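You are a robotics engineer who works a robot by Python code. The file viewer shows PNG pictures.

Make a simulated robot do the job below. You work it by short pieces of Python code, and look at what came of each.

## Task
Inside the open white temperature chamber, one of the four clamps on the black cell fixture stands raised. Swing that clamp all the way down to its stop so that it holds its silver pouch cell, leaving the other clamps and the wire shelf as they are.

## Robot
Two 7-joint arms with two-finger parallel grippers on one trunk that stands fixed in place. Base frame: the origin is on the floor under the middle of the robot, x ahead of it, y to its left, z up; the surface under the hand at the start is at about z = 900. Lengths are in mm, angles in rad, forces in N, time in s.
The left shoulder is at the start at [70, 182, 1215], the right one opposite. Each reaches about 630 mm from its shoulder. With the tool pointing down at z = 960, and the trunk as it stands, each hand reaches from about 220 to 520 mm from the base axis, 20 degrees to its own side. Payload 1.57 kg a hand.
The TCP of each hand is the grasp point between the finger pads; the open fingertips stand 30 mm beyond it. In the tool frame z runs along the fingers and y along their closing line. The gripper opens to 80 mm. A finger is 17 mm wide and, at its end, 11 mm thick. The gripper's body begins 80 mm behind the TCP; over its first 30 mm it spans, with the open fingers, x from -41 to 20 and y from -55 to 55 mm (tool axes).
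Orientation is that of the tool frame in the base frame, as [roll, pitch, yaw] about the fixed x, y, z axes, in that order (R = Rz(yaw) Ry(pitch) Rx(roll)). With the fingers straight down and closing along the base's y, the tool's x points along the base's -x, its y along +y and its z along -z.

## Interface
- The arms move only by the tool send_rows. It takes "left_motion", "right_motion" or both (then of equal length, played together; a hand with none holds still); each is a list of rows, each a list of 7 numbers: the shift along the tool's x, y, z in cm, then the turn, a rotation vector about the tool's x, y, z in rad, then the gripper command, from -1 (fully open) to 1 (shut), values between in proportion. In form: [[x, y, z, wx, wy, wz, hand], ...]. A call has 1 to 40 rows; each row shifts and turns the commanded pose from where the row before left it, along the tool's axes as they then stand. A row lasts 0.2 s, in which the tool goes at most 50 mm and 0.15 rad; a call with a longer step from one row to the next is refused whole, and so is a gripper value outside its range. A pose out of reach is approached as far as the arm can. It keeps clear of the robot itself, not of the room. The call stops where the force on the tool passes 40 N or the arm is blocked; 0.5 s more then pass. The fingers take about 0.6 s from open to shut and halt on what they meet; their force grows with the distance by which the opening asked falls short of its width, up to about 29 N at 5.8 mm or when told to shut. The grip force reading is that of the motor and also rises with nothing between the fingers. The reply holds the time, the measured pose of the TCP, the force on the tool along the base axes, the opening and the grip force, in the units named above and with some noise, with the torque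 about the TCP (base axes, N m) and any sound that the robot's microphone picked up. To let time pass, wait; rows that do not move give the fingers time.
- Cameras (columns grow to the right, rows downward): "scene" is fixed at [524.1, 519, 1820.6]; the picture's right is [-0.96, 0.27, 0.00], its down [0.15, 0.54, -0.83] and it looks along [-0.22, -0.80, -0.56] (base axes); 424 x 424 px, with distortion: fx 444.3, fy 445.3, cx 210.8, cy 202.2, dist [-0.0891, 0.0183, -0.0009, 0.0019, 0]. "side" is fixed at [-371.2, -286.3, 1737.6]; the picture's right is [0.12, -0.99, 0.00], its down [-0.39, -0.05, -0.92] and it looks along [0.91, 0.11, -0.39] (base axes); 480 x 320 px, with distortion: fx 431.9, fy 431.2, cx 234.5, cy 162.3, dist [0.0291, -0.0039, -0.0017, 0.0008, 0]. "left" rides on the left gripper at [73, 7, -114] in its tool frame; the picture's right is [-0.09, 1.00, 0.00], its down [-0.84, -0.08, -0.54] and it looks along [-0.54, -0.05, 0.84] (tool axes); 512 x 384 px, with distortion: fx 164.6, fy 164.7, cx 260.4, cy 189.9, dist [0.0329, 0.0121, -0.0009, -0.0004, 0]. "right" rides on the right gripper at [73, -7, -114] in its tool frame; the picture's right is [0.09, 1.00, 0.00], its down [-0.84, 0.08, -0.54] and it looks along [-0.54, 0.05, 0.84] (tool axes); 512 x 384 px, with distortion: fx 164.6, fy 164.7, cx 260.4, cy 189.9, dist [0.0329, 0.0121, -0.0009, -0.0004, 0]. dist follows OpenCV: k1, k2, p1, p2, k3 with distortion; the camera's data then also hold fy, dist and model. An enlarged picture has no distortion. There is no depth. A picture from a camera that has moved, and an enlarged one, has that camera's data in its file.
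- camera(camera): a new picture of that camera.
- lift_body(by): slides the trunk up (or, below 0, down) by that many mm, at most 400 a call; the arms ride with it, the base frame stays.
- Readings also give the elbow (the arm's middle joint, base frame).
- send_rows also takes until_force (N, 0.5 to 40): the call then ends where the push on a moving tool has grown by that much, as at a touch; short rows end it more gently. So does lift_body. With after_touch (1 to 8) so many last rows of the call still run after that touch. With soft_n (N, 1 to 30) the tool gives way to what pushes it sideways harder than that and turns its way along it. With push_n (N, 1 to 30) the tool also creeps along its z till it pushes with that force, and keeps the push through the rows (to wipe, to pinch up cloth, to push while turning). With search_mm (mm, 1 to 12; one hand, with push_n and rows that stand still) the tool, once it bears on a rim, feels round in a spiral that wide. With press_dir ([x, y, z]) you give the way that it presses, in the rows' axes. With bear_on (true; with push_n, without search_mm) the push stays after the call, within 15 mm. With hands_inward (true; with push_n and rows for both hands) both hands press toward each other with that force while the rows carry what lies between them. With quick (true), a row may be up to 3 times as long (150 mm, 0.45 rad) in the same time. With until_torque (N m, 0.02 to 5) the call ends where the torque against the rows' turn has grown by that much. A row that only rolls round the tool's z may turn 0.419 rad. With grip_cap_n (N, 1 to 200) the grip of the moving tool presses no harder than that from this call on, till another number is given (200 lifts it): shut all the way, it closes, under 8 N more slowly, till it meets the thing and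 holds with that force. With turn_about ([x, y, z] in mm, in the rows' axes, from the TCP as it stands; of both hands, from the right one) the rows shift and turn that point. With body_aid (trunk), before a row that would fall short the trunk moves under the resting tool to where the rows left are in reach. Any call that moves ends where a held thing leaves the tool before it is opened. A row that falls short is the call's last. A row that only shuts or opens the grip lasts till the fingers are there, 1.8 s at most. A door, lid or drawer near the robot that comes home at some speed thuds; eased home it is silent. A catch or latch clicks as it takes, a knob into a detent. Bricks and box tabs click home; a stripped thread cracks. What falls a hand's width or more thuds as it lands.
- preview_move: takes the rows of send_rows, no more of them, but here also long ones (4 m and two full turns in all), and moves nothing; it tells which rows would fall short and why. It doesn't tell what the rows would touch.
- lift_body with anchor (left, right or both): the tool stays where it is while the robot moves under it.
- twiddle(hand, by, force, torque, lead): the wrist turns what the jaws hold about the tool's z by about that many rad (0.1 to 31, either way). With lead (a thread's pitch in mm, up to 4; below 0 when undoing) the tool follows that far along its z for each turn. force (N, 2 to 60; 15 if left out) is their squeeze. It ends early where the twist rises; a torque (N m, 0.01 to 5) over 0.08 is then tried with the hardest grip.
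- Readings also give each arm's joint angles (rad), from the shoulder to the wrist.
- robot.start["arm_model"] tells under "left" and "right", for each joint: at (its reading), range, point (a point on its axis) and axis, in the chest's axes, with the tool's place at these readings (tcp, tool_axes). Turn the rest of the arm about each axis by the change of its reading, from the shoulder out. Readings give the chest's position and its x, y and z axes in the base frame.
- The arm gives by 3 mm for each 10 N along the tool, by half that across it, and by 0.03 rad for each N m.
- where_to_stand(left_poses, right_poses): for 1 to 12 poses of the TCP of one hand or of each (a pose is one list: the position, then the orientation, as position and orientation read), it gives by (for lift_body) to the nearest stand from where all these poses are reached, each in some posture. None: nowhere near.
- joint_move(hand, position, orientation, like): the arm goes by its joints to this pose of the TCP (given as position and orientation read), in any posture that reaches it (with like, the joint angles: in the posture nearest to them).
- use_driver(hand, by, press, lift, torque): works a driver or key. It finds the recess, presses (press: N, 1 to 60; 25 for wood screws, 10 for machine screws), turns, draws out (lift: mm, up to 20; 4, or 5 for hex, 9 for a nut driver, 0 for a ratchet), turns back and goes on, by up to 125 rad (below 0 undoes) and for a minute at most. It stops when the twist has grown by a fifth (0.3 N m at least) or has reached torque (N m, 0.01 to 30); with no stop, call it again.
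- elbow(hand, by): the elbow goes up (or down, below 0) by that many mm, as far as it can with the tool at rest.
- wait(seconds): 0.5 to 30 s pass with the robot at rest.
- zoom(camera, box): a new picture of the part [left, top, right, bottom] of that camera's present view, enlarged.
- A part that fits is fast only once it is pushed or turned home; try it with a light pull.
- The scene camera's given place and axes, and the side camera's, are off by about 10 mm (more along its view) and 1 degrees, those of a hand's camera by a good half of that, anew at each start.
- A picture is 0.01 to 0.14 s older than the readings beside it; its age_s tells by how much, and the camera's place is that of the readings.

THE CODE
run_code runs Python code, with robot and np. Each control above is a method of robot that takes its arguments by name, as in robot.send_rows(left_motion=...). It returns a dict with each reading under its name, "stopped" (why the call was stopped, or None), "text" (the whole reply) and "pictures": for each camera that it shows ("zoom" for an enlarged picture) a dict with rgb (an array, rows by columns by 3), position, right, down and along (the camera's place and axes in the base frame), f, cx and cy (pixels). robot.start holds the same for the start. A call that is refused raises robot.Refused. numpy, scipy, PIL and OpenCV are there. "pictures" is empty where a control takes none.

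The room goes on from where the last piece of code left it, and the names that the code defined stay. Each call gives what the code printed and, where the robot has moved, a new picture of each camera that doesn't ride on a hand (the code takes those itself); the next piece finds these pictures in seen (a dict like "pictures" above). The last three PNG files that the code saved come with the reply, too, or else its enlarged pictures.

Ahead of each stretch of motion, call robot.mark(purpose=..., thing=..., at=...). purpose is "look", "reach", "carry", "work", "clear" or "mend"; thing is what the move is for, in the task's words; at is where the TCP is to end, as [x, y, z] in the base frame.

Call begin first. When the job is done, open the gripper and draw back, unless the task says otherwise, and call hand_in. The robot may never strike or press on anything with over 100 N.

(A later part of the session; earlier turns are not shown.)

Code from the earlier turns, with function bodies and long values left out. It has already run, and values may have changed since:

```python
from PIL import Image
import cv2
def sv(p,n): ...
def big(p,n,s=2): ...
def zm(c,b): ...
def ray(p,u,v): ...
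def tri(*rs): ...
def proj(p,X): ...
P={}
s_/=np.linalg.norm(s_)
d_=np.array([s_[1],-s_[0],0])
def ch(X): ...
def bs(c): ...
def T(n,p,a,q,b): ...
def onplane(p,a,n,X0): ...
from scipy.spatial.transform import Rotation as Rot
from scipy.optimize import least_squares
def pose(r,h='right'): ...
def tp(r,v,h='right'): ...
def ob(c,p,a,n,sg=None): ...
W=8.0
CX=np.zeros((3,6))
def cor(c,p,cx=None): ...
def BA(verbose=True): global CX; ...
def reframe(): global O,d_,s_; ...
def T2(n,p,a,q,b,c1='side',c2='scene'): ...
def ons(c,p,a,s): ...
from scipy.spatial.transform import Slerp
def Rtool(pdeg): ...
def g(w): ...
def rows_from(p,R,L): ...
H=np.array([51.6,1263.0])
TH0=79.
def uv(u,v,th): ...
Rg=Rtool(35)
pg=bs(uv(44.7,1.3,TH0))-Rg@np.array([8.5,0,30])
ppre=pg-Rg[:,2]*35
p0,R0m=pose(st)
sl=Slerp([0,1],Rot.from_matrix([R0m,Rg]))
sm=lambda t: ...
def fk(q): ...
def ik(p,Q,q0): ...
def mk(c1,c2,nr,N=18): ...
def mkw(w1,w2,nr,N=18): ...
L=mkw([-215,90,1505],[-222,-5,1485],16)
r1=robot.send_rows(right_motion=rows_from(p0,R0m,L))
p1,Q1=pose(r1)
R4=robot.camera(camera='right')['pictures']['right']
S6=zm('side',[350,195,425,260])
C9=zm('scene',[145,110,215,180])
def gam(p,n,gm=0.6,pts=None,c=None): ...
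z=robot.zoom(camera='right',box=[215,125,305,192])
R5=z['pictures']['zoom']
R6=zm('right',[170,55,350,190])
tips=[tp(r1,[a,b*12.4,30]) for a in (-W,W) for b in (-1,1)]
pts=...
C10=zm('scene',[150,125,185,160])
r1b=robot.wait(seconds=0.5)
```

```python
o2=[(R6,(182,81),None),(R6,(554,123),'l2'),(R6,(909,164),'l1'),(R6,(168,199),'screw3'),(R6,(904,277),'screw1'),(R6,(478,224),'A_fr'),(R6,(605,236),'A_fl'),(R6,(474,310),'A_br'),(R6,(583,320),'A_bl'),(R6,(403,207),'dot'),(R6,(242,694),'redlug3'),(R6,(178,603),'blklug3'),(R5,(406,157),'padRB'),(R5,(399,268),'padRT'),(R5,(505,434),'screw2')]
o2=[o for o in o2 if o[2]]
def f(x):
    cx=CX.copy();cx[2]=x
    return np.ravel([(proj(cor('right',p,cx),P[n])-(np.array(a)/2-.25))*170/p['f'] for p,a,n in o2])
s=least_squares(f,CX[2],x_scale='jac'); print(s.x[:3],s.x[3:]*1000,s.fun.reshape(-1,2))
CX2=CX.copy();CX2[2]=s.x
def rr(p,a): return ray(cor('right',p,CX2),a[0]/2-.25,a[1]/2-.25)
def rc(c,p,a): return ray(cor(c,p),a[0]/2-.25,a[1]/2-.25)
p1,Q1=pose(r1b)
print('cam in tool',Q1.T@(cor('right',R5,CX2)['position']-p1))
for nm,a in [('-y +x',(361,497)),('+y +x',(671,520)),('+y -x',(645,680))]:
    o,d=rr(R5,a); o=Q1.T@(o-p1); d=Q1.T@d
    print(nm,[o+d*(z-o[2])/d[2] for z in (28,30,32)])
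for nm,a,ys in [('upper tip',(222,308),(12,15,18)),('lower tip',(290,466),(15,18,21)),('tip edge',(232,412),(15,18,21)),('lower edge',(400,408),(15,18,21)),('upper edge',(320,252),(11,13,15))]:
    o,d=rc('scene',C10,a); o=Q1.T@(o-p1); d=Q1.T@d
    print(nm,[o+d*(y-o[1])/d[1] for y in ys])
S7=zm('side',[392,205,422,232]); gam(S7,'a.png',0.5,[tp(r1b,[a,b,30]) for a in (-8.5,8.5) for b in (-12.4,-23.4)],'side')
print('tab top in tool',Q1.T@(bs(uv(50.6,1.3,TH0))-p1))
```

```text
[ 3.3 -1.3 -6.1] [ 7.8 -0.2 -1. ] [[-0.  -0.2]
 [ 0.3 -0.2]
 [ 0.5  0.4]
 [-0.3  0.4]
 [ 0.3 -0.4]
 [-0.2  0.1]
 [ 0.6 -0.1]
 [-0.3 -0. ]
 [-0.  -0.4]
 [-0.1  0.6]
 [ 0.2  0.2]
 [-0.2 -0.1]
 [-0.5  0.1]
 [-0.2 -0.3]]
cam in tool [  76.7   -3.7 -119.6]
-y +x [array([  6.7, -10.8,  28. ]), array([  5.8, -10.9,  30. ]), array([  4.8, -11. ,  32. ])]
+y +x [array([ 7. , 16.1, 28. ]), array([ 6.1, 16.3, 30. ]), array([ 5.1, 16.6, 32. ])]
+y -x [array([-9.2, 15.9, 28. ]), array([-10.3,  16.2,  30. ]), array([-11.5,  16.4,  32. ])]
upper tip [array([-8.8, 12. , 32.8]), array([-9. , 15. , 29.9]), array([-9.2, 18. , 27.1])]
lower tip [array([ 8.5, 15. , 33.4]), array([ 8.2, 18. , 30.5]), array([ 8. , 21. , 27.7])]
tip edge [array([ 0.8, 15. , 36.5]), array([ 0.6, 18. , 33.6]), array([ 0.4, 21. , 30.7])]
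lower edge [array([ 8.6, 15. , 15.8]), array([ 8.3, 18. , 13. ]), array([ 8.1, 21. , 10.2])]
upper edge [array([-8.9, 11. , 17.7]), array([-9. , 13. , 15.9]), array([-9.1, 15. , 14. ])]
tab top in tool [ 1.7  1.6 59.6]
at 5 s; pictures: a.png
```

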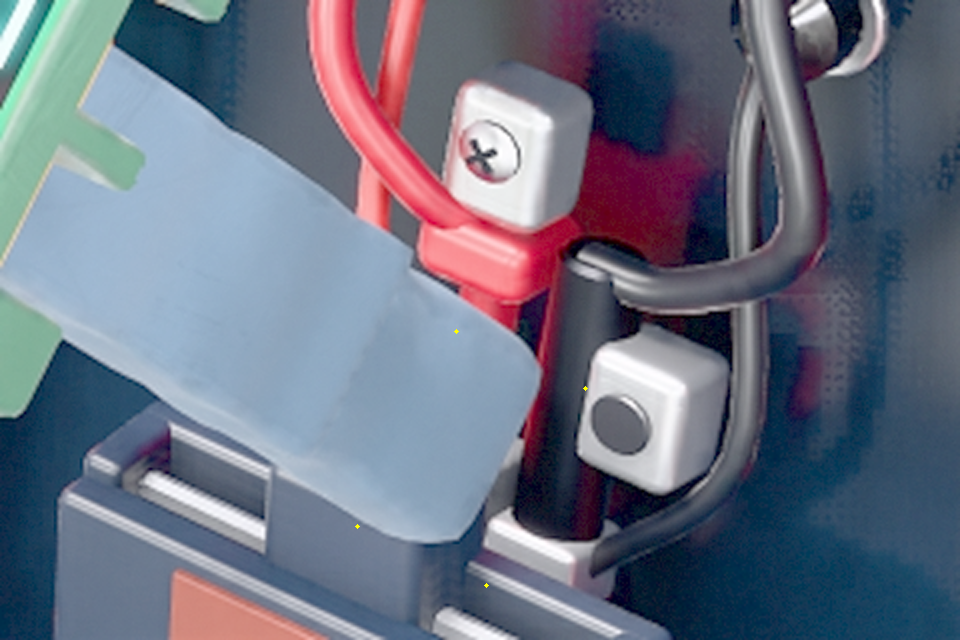

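```python
robot.mark(purpose='reach',thing='tab of the raised clamp',at=[float(v) for v in p1+Q1@np.array([-1.2,-.8,34.3])])
D=np.array([-1.2,-.8,34.3])/10
rows=[[*(D*k),0,0,0,g(24)] for k in (.15,.15,.15,.15,.14,.12,.09,.05)]
r2=robot.send_rows(right_motion=[[float(v) for v in r] for r in rows],until_force=3); print(r2['text'])
p2,Q2=pose(r2); print(Q1.T@(p2-p1))
R7=zm('right',[215,135,305,202]); gam(R7,'a.png')
S8=zm('side',[385,205,435,250]); gam(S8,'b.png',0.5)
C11=zm('scene',[148,125,188,165]); gam(C11,'c.png')
```

```text
clock: 7.0
left_position: [336.9, 180.3, 1295.4]
left_orientation: [3.141, 0.0, -3.142]
left_contact_force: [-0.4, 0.4, -0.5]
left_wrist_torque: [-0.02, 0.0, 0.0]
left_gripper_width: 80.0
left_grasp_force: 0.0
left_joint angles: [2.735, 0.332, -2.381, 0.965, -0.572, 2.012, -2.744]
left_elbow: [169.5, 235.9, 1404.6]
right_position: [374.6, -498.8, 1329.9]
right_orientation: [-3.138, 0.955, 2.367]
right_contact_force: [0.8, -0.2, 1.0]
right_wrist_torque: [-0.02, 0.01, 0.0]
right_gripper_width: 24.9
right_grasp_force: 0.1
right_joint angles: [2.697, 1.215, -1.857, 1.354, -2.077, 1.684, -2.555]
right_elbow: [117.0, -378.8, 1294.4]
right joints allow a turn about the tool's z of: [5.585, -0.349]
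trunk travel left (down, up): [-852.0, 88.0]
chest position: [2.6, -1.9, 1214.0]
chest axes: [[1.0, 0.0, -0.002], [0.0, 1.0, 0.0014], [0.002, -0.0014, 1.0]]
[-0.9 -0.3 33.7]
at 7 s; pictures: scene, side, a.png, b.png, c.png
```

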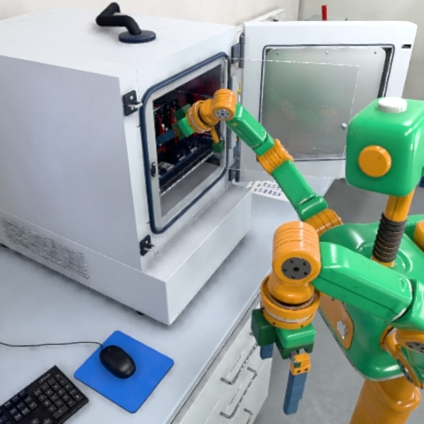

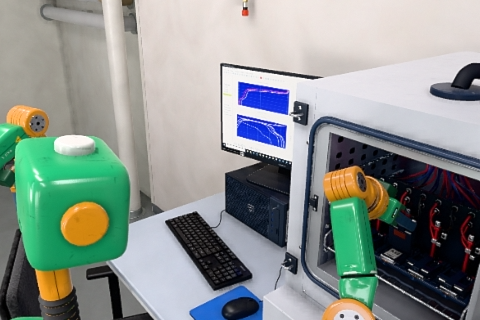

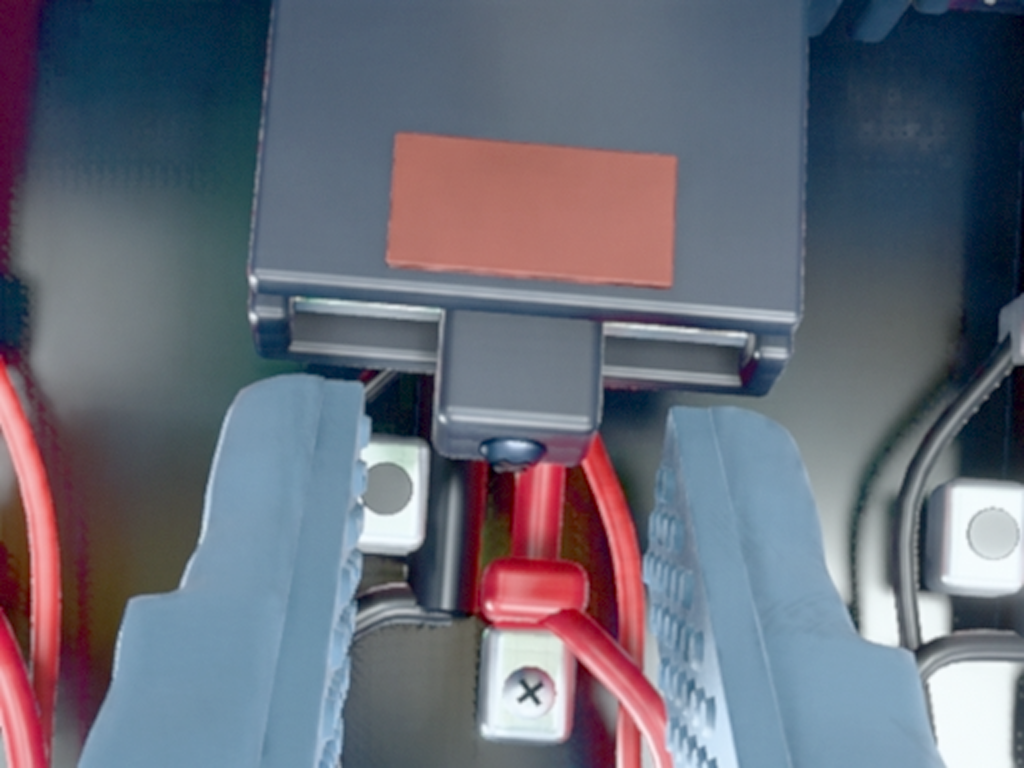

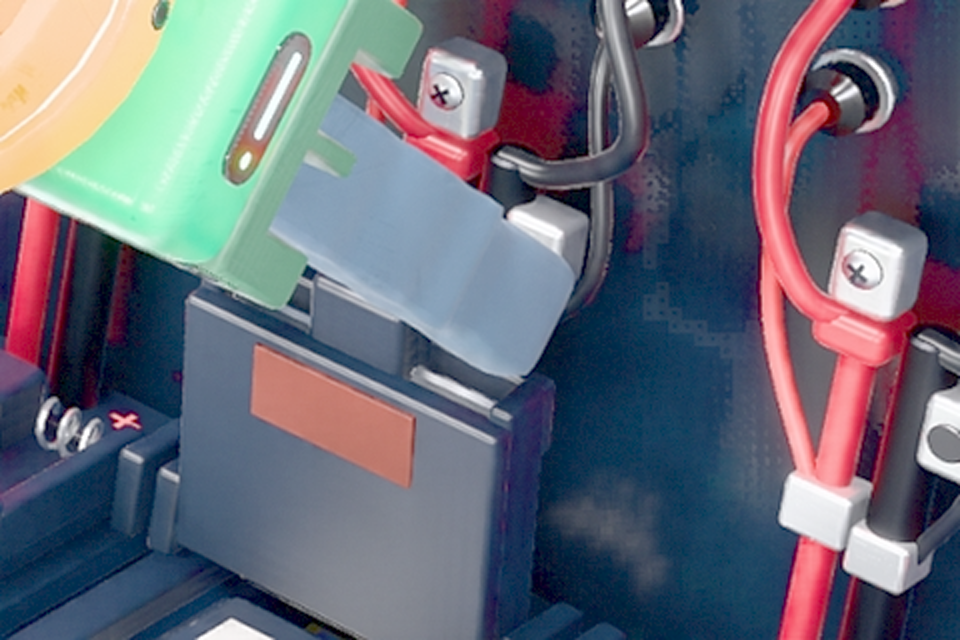

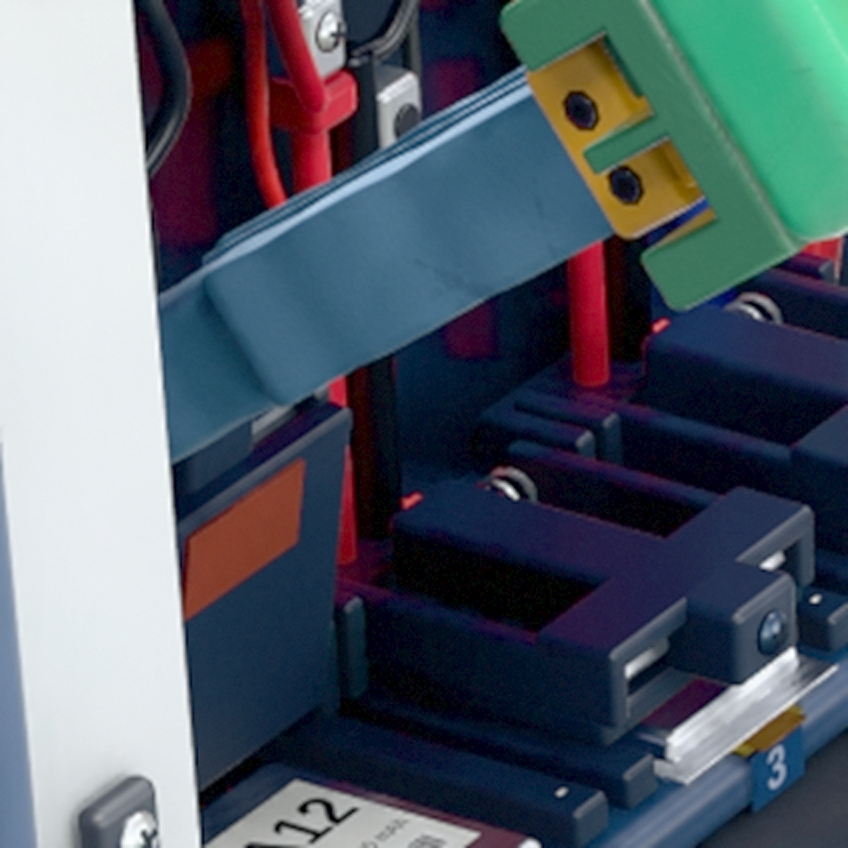

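```python
def touv(c,th=TH0):
    a=np.radians(th); e=np.array([c[0]-H[0],c[2]-H[1]]); return np.array([-e[0]*np.cos(a)+e[1]*np.sin(a),e[0]*np.sin(a)+e[1]*np.cos(a)])
for s0 in (-15,-18,-21): print(s0,touv(ons('side',S8,(515,377),s0)),touv(ons('side',S8,(440,346),s0)))
for nm,a,dd in [('pad',(387,265),36.2),('tabfront',(518,420),38.9),('tabback',(512,463),47.6),('shoulder back',(350,363),49.6),('fingerL',(361,382),44.4),('fingerR',(671,406),44.4)]:
    o,d=rr(R7,a); X=o+d*((bs([dd,0,0])-o)@d_)/(d@d_); print(nm,ch(X),touv(ch(X)))
print(touv(ch(p2+Q2@np.array([8.5-1.4,2.6,29.5]))))
```

```text
-15 [36.1 11. ] [52.9 -7.7]
-18 [40.9  5.8] [ 57.6 -12.8]
-21 [45.8  0.6] [ 62.2 -17.9]
pad [  36.2  -10.8 1298.8] [38.1 -8.3]
tabfront [  38.9    1.2 1310.3] [48.8 -3.4]
tabback [  47.6    1.3 1312.8] [49.6  5.6]
shoulder back [  49.6  -13.8 1304.8] [41.4  6. ]
fingerL [  44.4  -12.4 1307.3] [44.8  1.4]
fingerR [  44.4   14.7 1307. ] [44.6  1.3]
[44.8  0.4]
at 7 s; pictures: none, as the robot has not moved
```

```python
robot.mark(purpose='reach',thing='tab of the raised clamp',at=[float(v) for v in p2+Q2@np.array([1.1,0,1.6])])
r3=robot.send_rows(right_motion=[[0.11,0,0.16,0,0,0,g(20)],[0,0,0,0,0,0,1]],grip_cap_n=10); print(r3['text'])
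p3,Q3=pose(r3); print(Q2.T@(p3-p2))
R8=zm('right',[215,135,305,202]); gam(R8,'a.png')
S9=zm('side',[385,205,435,250]); gam(S9,'b.png',0.5)
```

```text
clock: 8.3
left_position: [336.8, 180.3, 1295.5]
left_orientation: [3.14, 0.0, -3.142]
left_contact_force: [0.4, 0.0, 1.0]
left_wrist_torque: [-0.02, -0.04, -0.04]
left_gripper_width: 80.0
left_grasp_force: 0.0
left_joint angles: [2.735, 0.332, -2.381, 0.965, -0.572, 2.012, -2.742]
left_elbow: [168.2, 236.1, 1403.4]
right_position: [375.3, -498.5, 1329.9]
right_orientation: [3.136, 0.959, 2.36]
right_contact_force: [0.8, -0.6, 1.2]
right_wrist_torque: [-0.01, -0.07, -0.02]
right_gripper_width: 13.6
right_grasp_force: 8.5
right_joint angles: [2.693, 1.225, -1.855, 1.365, -2.08, 1.681, -2.548]
right_elbow: [113.7, -378.1, 1296.8]
right joints allow a turn about the tool's z of: [5.585, -0.349]
trunk travel left (down, up): [-852.0, 88.0]
chest position: [2.7, -1.6, 1214.1]
chest axes: [[1.0, 0.0001, -0.0021], [-0.0001, 1.0, 0.0011], [0.0021, -0.0011, 1.0]]
[-0.2  0.7  0.2]
at 8 s; pictures: scene, side, a.png, b.png
```

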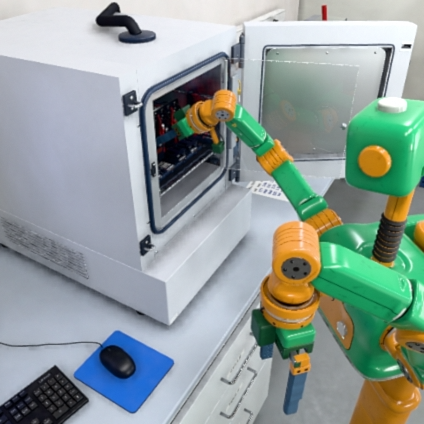

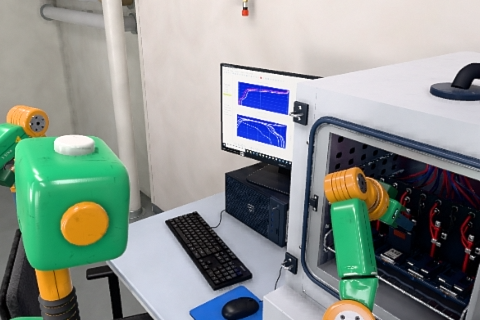

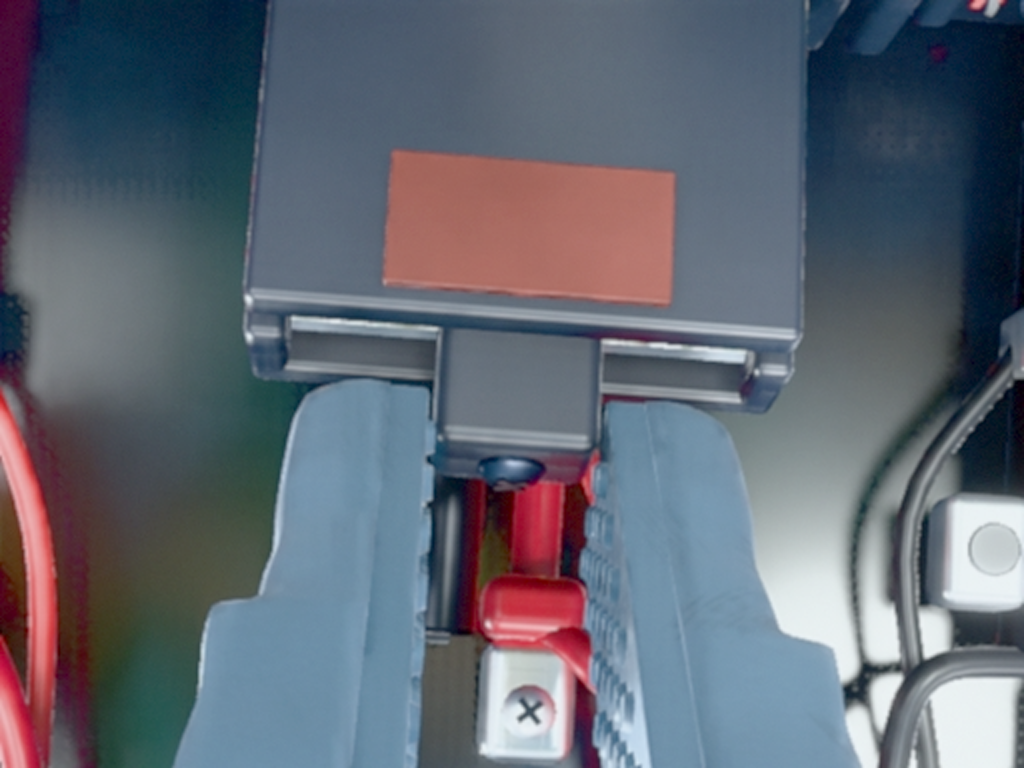

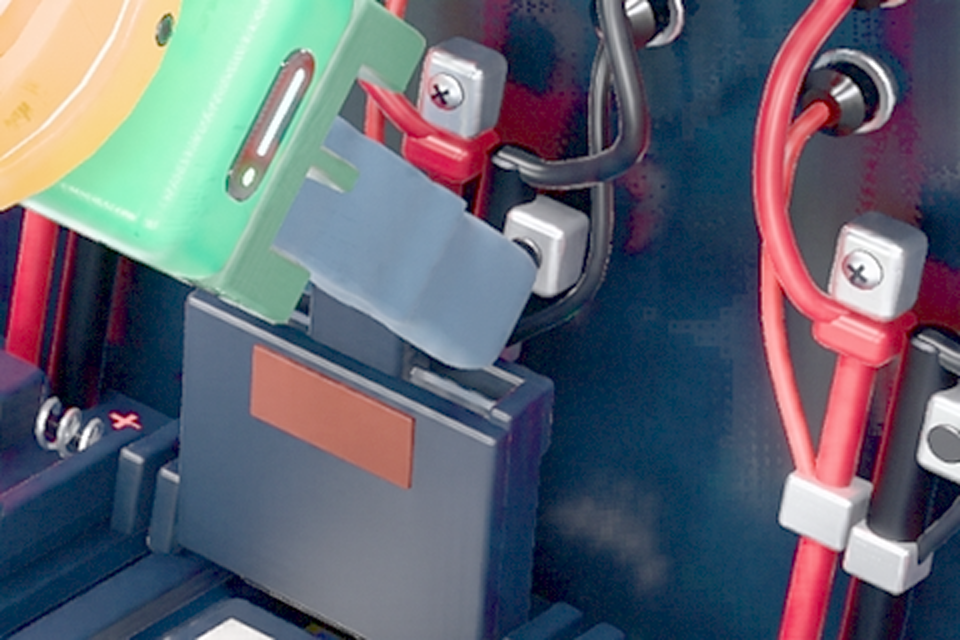

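```python
K=np.array([5.7,0,27.1]); UK=48.3
K0=p3+Q3@K
def arc(th):
    t=1-th/TH0; Q=Rtool(35-17*t)@Rg.T@Q3
    return K0+bs(uv(UK,1.3,th))-bs(uv(UK,1.3,TH0))-Q@K,Q
robot.mark(purpose='work',thing='raised clamp: swing it down to its stop',at=[float(v) for v in arc(0)[0]])
L=[(*arc(th),1) for th in (76,72,67,62,57,52,47,42)]
r4=robot.send_rows(right_motion=rows_from(*arc(TH0),L),until_force=12); print(r4['text'])
p4,Q4=pose(r4); print(ch(p4)-ch(arc(42)[0]))
R9=zm('right',[205,120,315,202]); gam(R9,'a.png')
S10=zm('side',[370,210,430,265]); gam(S10,'b.png',0.5)
C12=zm('scene',[148,130,193,175]); gam(C12,'c.png')
```

```text
clock: 10.3
left_position: [337.8, 180.8, 1296.5]
left_orientation: [3.141, -0.002, -3.142]
left_contact_force: [0.1, -0.6, -0.2]
left_wrist_torque: [0.0, -0.03, 0.02]
left_gripper_width: 80.0
left_grasp_force: 0.1
left_joint angles: [2.737, 0.333, -2.381, 0.967, -0.572, 2.012, -2.742]
left_elbow: [167.9, 240.2, 1406.7]
right_position: [353.8, -479.3, 1310.8]
right_orientation: [3.133, 1.105, 2.356]
right_contact_force: [2.6, 0.3, 0.3]
right_wrist_torque: [0.0, -0.07, 0.03]
right_gripper_width: 13.7
right_grasp_force: 8.6
right_joint angles: [2.731, 1.463, -1.836, 1.833, -2.201, 1.742, -2.389]
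right_elbow: [90.7, -396.8, 1255.2]
right joints allow a turn about the tool's z of: [5.411, -0.524]
trunk travel left (down, up): [-852.0, 88.0]
chest position: [3.3, -1.2, 1215.0]
chest axes: [[1.0, 0.0001, -0.0029], [-0.0001, 1.0, 0.0012], [0.0029, -0.0012, 1.0]]
[ 0.9 -1.5 -1.9]
at 10 s; pictures: scene, side, a.png, b.png, c.png
```

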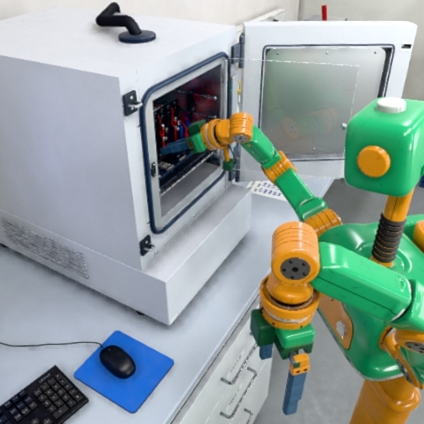

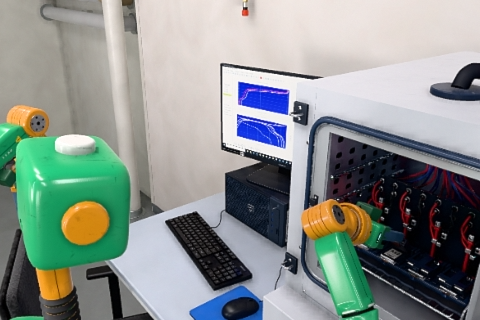

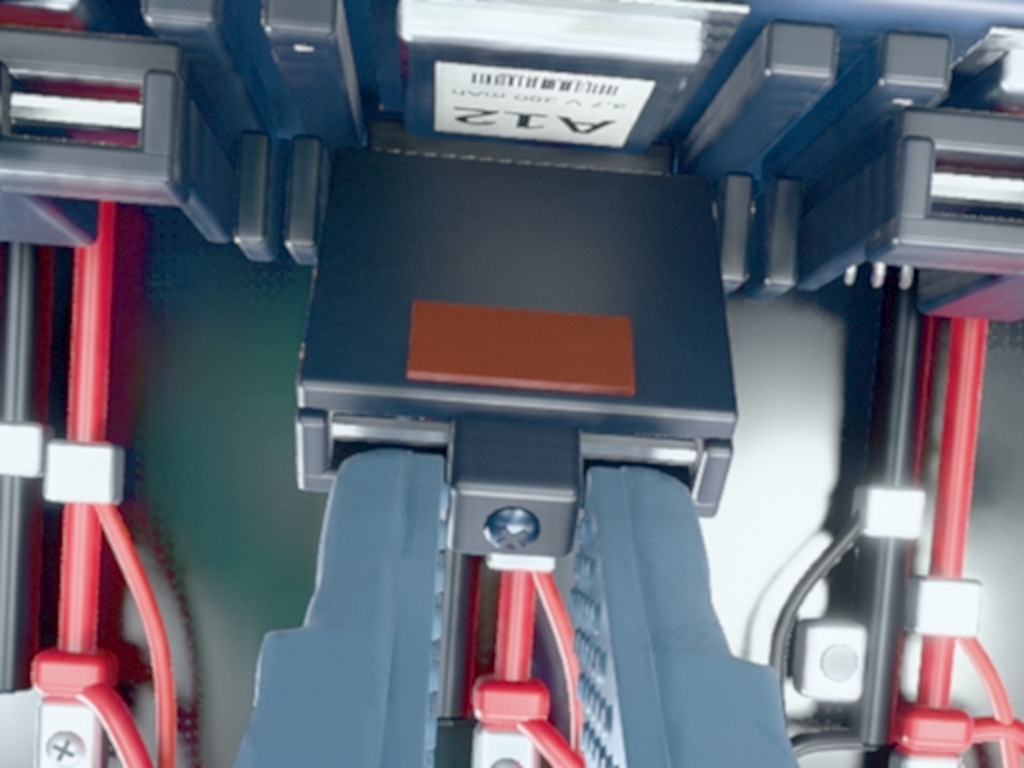

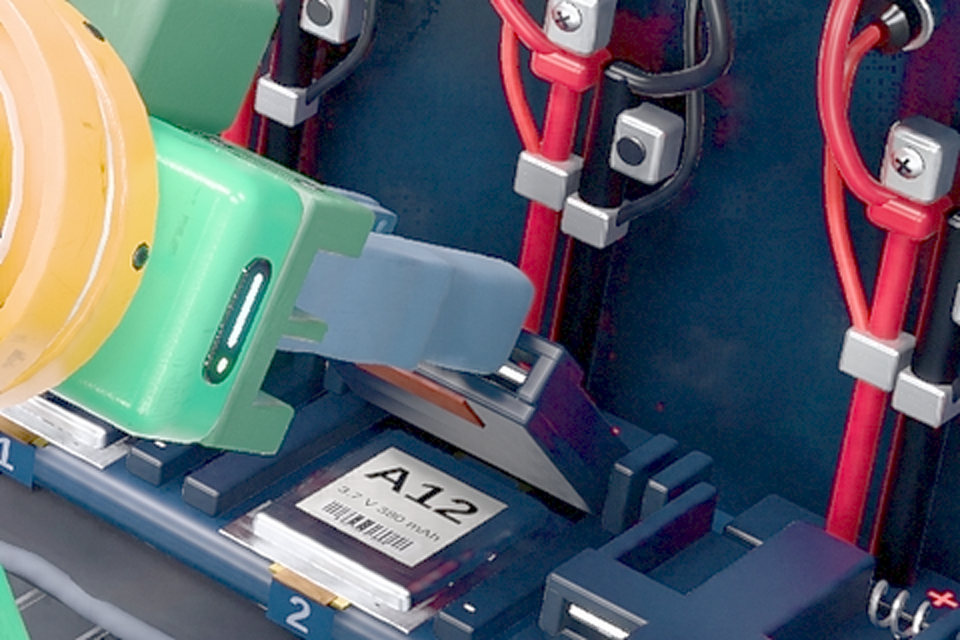

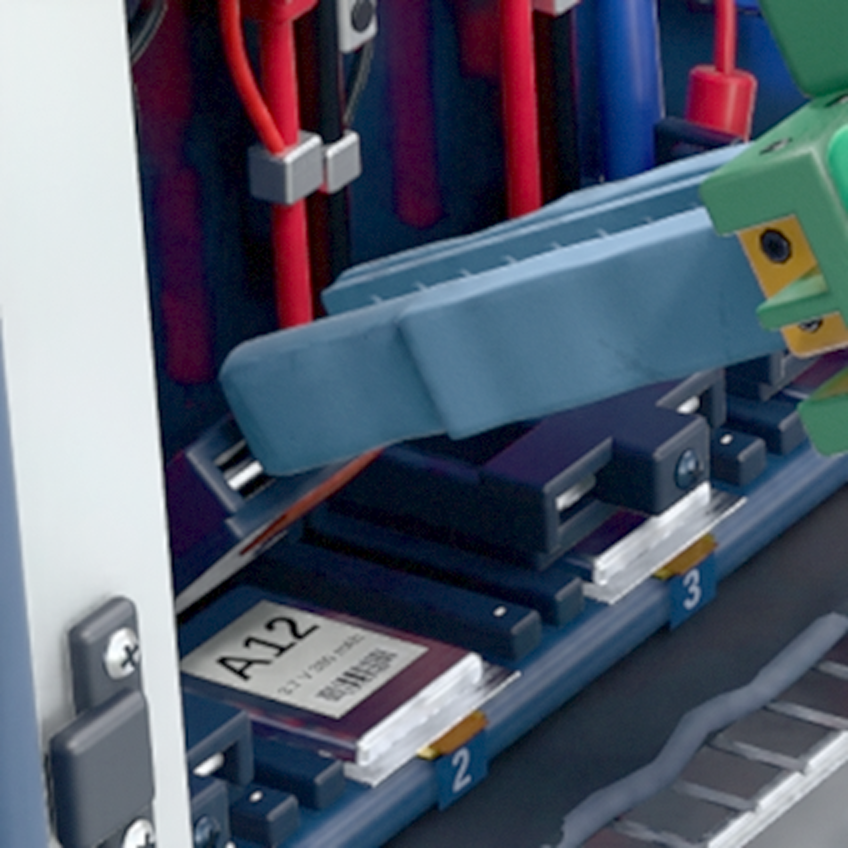

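```python
robot.mark(purpose='work',thing='raised clamp: swing it down to its stop',at=[float(v) for v in arc(0)[0]])
ths=(37,32,27,22,17,12.5,8.5,5,2.5,0.5,-1,-2.5)
L=[(arc(th)[0]+s_*min(1,(42-th)/25)*0.8,arc(th)[1],1) for th in ths]
r5=robot.send_rows(right_motion=rows_from(*arc(42),L),until_force=7); print(r5['text'])
p5,Q5=pose(r5); print(ch(p5)-ch(arc(0)[0]))
R10=zm('right',[170,110,350,245]); gam(R10,'a.png')
S11=zm('side',[370,220,430,275]); gam(S11,'b.png',0.5)
C13=zm('scene',[148,135,193,180]); gam(C13,'c.png')
```

```text
clock: 13.1
left_position: [336.4, 181.3, 1295.7]
left_orientation: [3.141, 0.0, -3.142]
left_contact_force: [-0.2, 0.7, -0.7]
left_wrist_torque: [0.02, 0.0, 0.01]
left_gripper_width: 80.0
left_grasp_force: 0.1
left_joint angles: [2.73, 0.33, -2.381, 0.96, -0.574, 2.012, -2.745]
left_elbow: [166.0, 239.6, 1402.7]
right_position: [342.0, -466.3, 1274.5]
right_orientation: [3.133, 1.268, 2.355]
right_contact_force: [-0.5, -1.7, 3.3]
right_wrist_torque: [-0.02, -0.04, -0.06]
right_gripper_width: 13.7
right_grasp_force: 8.1
right_joint angles: [2.656, 1.723, -1.868, 2.217, -2.416, 1.674, -2.265]
right_elbow: [70.3, -401.3, 1200.6]
right joints allow a turn about the tool's z of: [5.236, -0.698]
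trunk travel left (down, up): [-852.0, 88.0]
chest position: [1.7, -0.8, 1215.9]
chest axes: [[1.0, 0.0001, -0.0008], [-0.0001, 1.0, 0.001], [0.0008, -0.001, 1.0]]
heard: click
[-0.9 -0.6 -2.6]
at 13 s; pictures: scene, side, a.png, b.png, c.png
```

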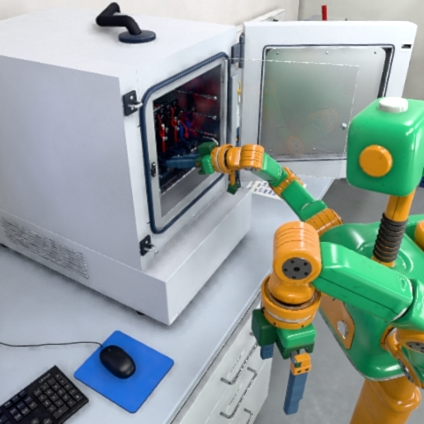

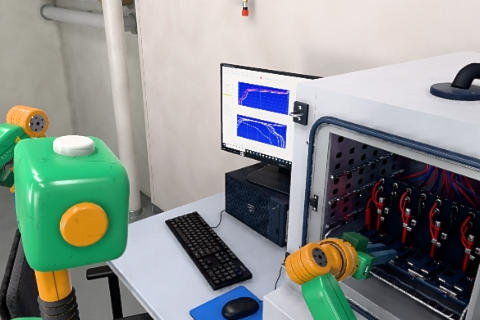

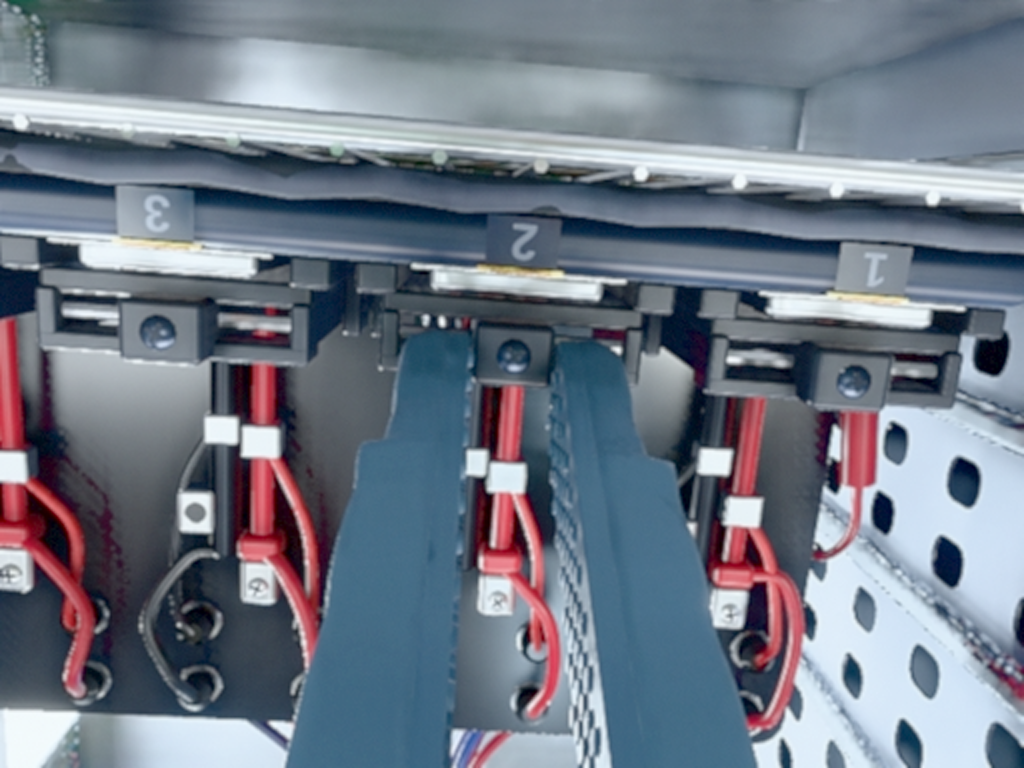

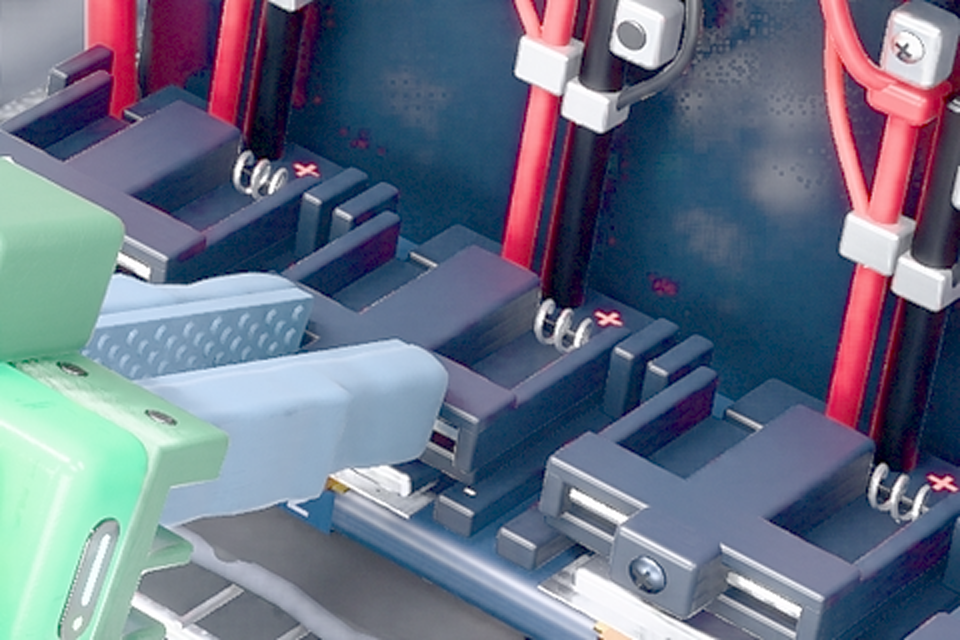

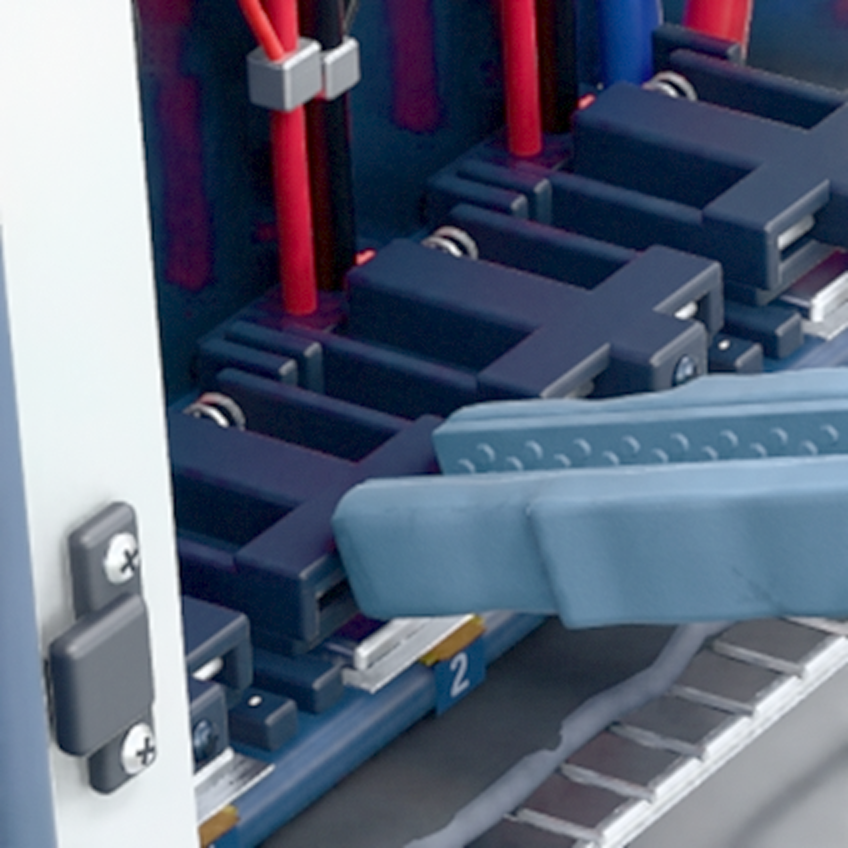

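```python
def Ryaw(a): return Rot.from_euler('z',a,degrees=True).as_matrix()
def mko(tipE,pitch,yaw,N=13):
    QE=Ryaw(yaw)@Rtool(pitch); s2=Slerp([0,1],Rot.from_matrix([Q5,QE]))
    a0=ch(p5+30*Q5[:,2]); a1=a0+np.array([-35,0,15]); a3=np.array(tipE,float); a2=np.array([-70,a3[1]*0.3,a3[2]])
    L=[(p5,Q5,g(26))]
    for i in range(1,N+1):
        t=sm(i/N); c=(1-t)**3*a0+3*(1-t)**2*t*a1+3*(1-t)*t*t*a2+t**3*a3
        Q=s2(t).as_matrix(); L.append((bs(c)-30*Q[:,2],Q,g(26+54*sm((i-3)/(N-4)))))
    return L
for a in [((-115,45,1295),55,15),((-115,60,1290),60,10),((-110,30,1285),55,0),((-115,50,1285),55,0)]:
    L=mko(*a); print(a,robot.preview_move(right_motion=rows_from(p5,Q5,L))['text'])
    q=np.array(r5['right_joint angles'])
    for i,(p,Q,h) in enumerate(L):
        q,e=ik(p,Q,q)
        if i in (5,8,13): print('  ',i,np.round(q,2).tolist(),round(e,1),'elb',ch(fk(q)[2][3]),'tip',ch(p+30*Q[:,2]),'wr',ch(p-210*Q[:,2]))
```

```text
((-115, 45, 1295), 55, 15) right hand would fall short: row 9, 10, 11, 12, 14 (row 9: joint 1, 6 at its end (1 is at the shoulder); short by 16.0 mm and 0.087 rad; another posture of the arm reaches the last pose; with body_aid the robot looks for a place from which the rows are in reach)
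   5 [2.77, 1.55, -1.74, 2.05, -2.07, 1.92, -2.38] 0.0 elb [-251.8 -136.2 1238.4] tip [ -30.5    3.3 1279.7] wr [-238.2  -12.7 1398.8]
   8 [2.97, 1.32, -1.9, 1.81, -1.77, 2.01, -2.38] 12.6 elb [-255.  -123.6 1286. ] tip [ -71.8   19.1 1290.8] wr [-246.3   -9.  1453.2]
   13 [2.97, 1.1, -1.99, 1.59, -1.47, 2.01, -2.34] 27.2 elb [-263.4 -101.6 1329. ] tip [-115.   45. 1295.] wr [-248.     9.4 1491.6]
((-115, 60, 1290), 60, 10) right hand would fall short: row 8, 9, 10, 11 (row 8: joint 1, 6 at its end (1 is at the shoulder); short by 3.0 mm and 0.017 rad; another posture of the arm reaches the last pose; with body_aid the robot looks for a place from which the rows are in reach)
   5 [2.76, 1.51, -1.75, 2.02, -2.06, 1.94, -2.34] 0.0 elb [-250.1 -132.7 1246.2] tip [ -30.5    4.9 1278.4] wr [-235.    -5.5 1403.5]
   8 [2.97, 1.24, -1.98, 1.74, -1.72, 2.01, -2.3] 10.6 elb [-256.7 -115.4 1302.5] tip [ -71.8   25.6 1287.1] wr [-237.8    8.3 1459.5]
   13 [2.97, 0.96, -2.11, 1.47, -1.38, 2.01, -2.27] 15.2 elb [-270.7  -85.5 1350.7] tip [-115.   60. 1290.] wr [-233.2   39.2 1497.8]
((-110, 30, 1285), 55, 0) right hand would fall short: row 8, 9, 10, 11, 12, 13 (row 8: joint 1, 6 at its end (1 is at the shoulder); short by 10.0 mm and 0.052 rad; another posture of the arm reaches the last pose; with body_aid the robot looks for a place from which the rows are in reach)
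   5 [2.75, 1.51, -1.77, 2.07, -2.11, 1.96, -2.27] 0.0 elb [-249.9 -132.8 1244.5] tip [ -30.3    1.8 1277.2] wr [-238.6    1.3 1396.4]
   8 [2.97, 1.27, -2.0, 1.83, -1.81, 2.01, -2.19] 18.8 elb [-255.  -118.1 1295.3] tip [ -70.3   12.6 1283.3] wr [-247.    12.3 1445.7]
   13 [2.97, 1.02, -2.13, 1.58, -1.51, 2.01, -2.11] 33.9 elb [-266.4  -91.6 1341.5] tip [-110.   30. 1285.] wr [-247.7   30.  1481.6]
((-115, 50, 1285), 55, 0) right hand would fall short: row 8, 9, 10, 11, 12 (row 8: joint 1, 6 at its end (1 is at the shoulder); short by 8.0 mm and 0.035 rad; another posture of the arm reaches the last pose; with body_aid the robot looks for a place from which the rows are in reach)
   5 [2.75, 1.51, -1.77, 2.07, -2.1, 1.96, -2.26] 0.0 elb [-249.5 -132.2 1245.7] tip [ -30.5    3.9 1277.2] wr [-238.8    3.3 1396.4]
   8 [2.97, 1.25, -2.02, 1.84, -1.79, 2.01, -2.14] 14.9 elb [-255.8 -115.6 1300.6] tip [ -71.8   21.3 1283.3] wr [-248.5   21.  1445.7]
   13 [2.97, 0.98, -2.12, 1.62, -1.46, 2.01, -2.03] 22.6 elb [-269.3  -87.2 1348. ] tip [-115.   50. 1285.] wr [-252.7   50.  1481.6]
at 13 s; pictures: scene, side
```

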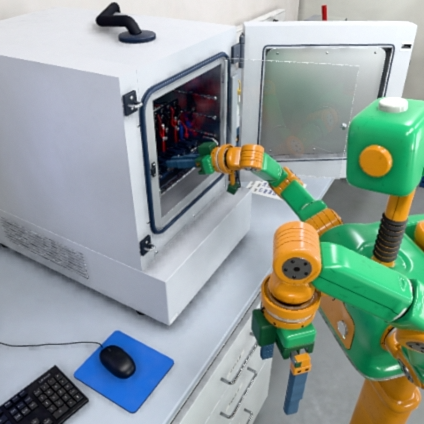

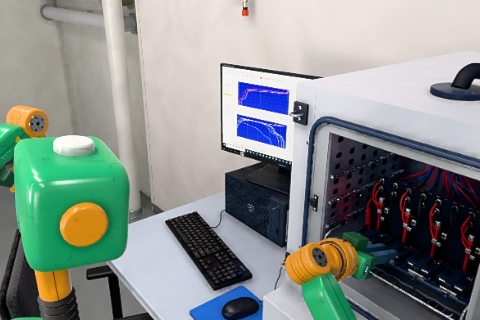

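```python
def mko2(w1,w2,wE,tE,N=14):
    QE=sl(tE).as_matrix(); s2=Slerp([0,1],Rot.from_matrix([Q5,QE])); a0=ch(p5-210*Q5[:,2])
    L=[(p5,Q5,g(26))]
    for i in range(1,N+1):
        t=sm(i/N); w=(1-t)**3*a0+3*(1-t)**2*t*np.array(w1)+3*(1-t)*t*t*np.array(w2)+t**3*np.array(wE)
        Q=s2(t).as_matrix(); L.append((bs(w)+210*Q[:,2],Q,g(26+54*sm((i-5)/(N-6)))))
    return L
L=mko2([-238,-12,1425],[-212,45,1478],[-218,96,1500],0.41)
print(robot.preview_move(right_motion=rows_from(p5,Q5,L))['text'])
q=np.array(r5['right_joint angles'])
for i,(p,Q,h) in enumerate(L):
    q,e=ik(p,Q,q); w=(1-h)*20+12
    print(i,np.round(q,2).tolist(),round(e,1),'tip',ch(p+30*Q[:,2]),'Lf',ch(p+Q@[-8.5,w,30]),'Rf',ch(p+Q@[8.5,-w,30]),'wr',ch(p-210*Q[:,2]))
```

```text
every row is in reach
0 [2.66, 1.73, -1.86, 2.22, -2.41, 1.68, -2.27] 0.0 tip [   6.1   -1.6 1265.6] Lf [   8.6   23.3 1273.7] Rf [   3.6  -26.6 1257.4] wr [-223.    -2.4 1337.1]
1 [2.67, 1.72, -1.85, 2.21, -2.39, 1.69, -2.28] 0.0 tip [   4.6   -1.  1266.6] Lf [   7.    24.  1274.6] Rf [   2.1  -26.1 1258.5] wr [-223.6   -2.7 1340.9]
2 [2.68, 1.69, -1.84, 2.18, -2.33, 1.73, -2.31] 0.0 tip [   0.3    1.  1269.3] Lf [   2.6   26.2 1276.9] Rf [  -2.   -24.1 1261.6] wr [-225.1   -3.4 1351.4]
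3 [2.71, 1.63, -1.81, 2.14, -2.25, 1.78, -2.34] 0.0 tip [  -6.     5.1 1272.8] Lf [  -4.    30.5 1279.9] Rf [  -8.1  -20.2 1265.7] wr [-226.7   -3.1 1366.8]
4 [2.73, 1.56, -1.79, 2.07, -2.15, 1.83, -2.37] 0.0 tip [ -14.1   11.8 1276.5] Lf [ -12.4   37.4 1282.9] Rf [ -15.8  -13.7 1270.1] wr [-227.6   -0.8 1385.3]
5 [2.74, 1.47, -1.78, 1.99, -2.04, 1.89, -2.39] 0.0 tip [ -23.6   21.5 1279.7] Lf [ -22.4   47.2 1285.2] Rf [ -24.9   -4.3 1274.1] wr [-227.5    4.4 1405.2]
6 [2.74, 1.37, -1.77, 1.89, -1.94, 1.93, -2.4] 0.0 tip [ -34.5   33.7 1281.9] Lf [ -34.    60.8 1286.5] Rf [ -35.     6.6 1277.3] wr [-226.1   12.8 1424.9]
7 [2.73, 1.27, -1.76, 1.79, -1.84, 1.97, -2.42] 0.0 tip [ -46.7   47.9 1283.1] Lf [ -47.7   78.2 1286.6] Rf [ -45.7   17.7 1279.7] wr [-223.9   24.1 1443.3]
8 [2.71, 1.18, -1.75, 1.69, -1.74, 2.0, -2.43] 0.0 tip [ -60.2   63.1 1283.4] Lf [ -63.3   97.5 1285.6] Rf [ -57.1   28.7 1281.2] wr [-221.3   37.4 1459.4]
9 [2.75, 1.08, -1.82, 1.59, -1.62, 2.01, -2.43] 0.0 tip [ -74.6   78.  1282.9] Lf [ -80.5  116.9 1283.9] Rf [ -68.8   39.  1282. ] wr [-219.1   51.7 1472.8]
10 [2.77, 1.0, -1.89, 1.5, -1.51, 2.01, -2.44] 0.0 tip [ -89.4   91.5 1282. ] Lf [ -98.4  134.8 1281.9] Rf [ -80.4   48.1 1282.2] wr [-217.6   65.5 1483.2]
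11 [2.78, 0.92, -1.94, 1.43, -1.41, 2.01, -2.45] 0.0 tip [-103.5  102.7 1281. ] Lf [-115.5  149.7 1280. ] Rf [ -91.4   55.7 1282. ] wr [-217.1   77.8 1490.9]
12 [2.79, 0.87, -1.98, 1.38, -1.33, 2.01, -2.47] 0.0 tip [-115.4  111.1 1280. ] Lf [-130.   160.5 1278.6] Rf [-100.8   61.7 1281.5] wr [-217.3   87.5 1496.1]
13 [2.8, 0.83, -2.01, 1.35, -1.28, 2.01, -2.47] 0.0 tip [-123.7  116.4 1279.4] Lf [-139.6  166.6 1277.7] Rf [-107.8   66.2 1281. ] wr [-217.8   93.8 1499. ]
14 [2.8, 0.82, -2.02, 1.34, -1.26, 2.01, -2.47] 0.0 tip [-126.8  118.2 1279.1] Lf [-143.   168.3 1277.5] Rf [-110.5   68.1 1280.8] wr [-218.   96. 1500.]
at 13 s; pictures: scene, side
```

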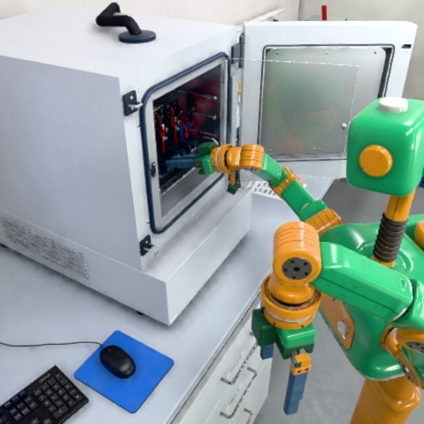

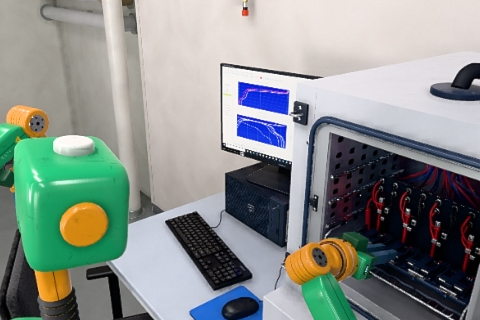

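```python
adj={1:(-1.5,-.6),2:(-2.5,-2.4),3:(-2.5,-4.5),4:(-2,-5),5:(-1,-4),6:(0,-2.5),7:(0,-1)}
L3=[(p+adj.get(i,(0,0))[0]*d_+adj.get(i,(0,0))[1]*s_,Q,min(h,g(28))) for i,(p,Q,h) in enumerate(L)]
rows=rows_from(p5,Q5,L3); rows[0][:6]=[0.]*6
pv=robot.preview_move(right_motion=rows)['text']; print(pv)
if 'every row' in pv:
    robot.mark(purpose='clear',thing='closed clamp and chamber',at=[float(v) for v in L3[-1][0]])
    r6=robot.send_rows(right_motion=rows); print(r6['text'])
    S12=zm('side',[360,200,440,280]); gam(S12,'a.png',0.7)
    C14=zm('scene',[145,125,205,195]); gam(C14,'b.png',0.7)
    R11=robot.camera(camera='right')['pictures']['right']; gam(R11,'c.png',0.8)
```

```text
every row is in reach
clock: 16.8
left_position: [336.6, 181.3, 1295.4]
left_orientation: [3.141, 0.0, -3.142]
left_contact_force: [-0.1, 0.6, -0.4]
left_wrist_torque: [-0.01, -0.03, 0.01]
left_gripper_width: 80.0
left_grasp_force: 0.0
left_joint angles: [2.735, 0.332, -2.381, 0.97, -0.572, 2.009, -2.74]
left_elbow: [168.5, 240.5, 1402.6]
right_position: [345.0, -301.1, 1306.5]
right_orientation: [-3.041, 0.385, 2.86]
right_contact_force: [-0.3, -0.2, -0.3]
right_wrist_torque: [-0.01, -0.03, 0.01]
right_gripper_width: 77.9
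right_grasp_force: 0.0
right_joint angles: [2.782, 0.817, -2.002, 1.337, -1.265, 2.012, -2.471]
right_elbow: [137.4, -329.2, 1368.9]
right joints allow a turn about the tool's z of: [5.411, -0.175]
trunk travel left (down, up): [-852.0, 88.0]
chest position: [2.6, -1.4, 1215.5]
chest axes: [[1.0, 0.0, -0.002], [0.0, 1.0, 0.0007], [0.002, -0.0007, 1.0]]
at 17 s; pictures: scene, side, a.png, b.png, c.png
```

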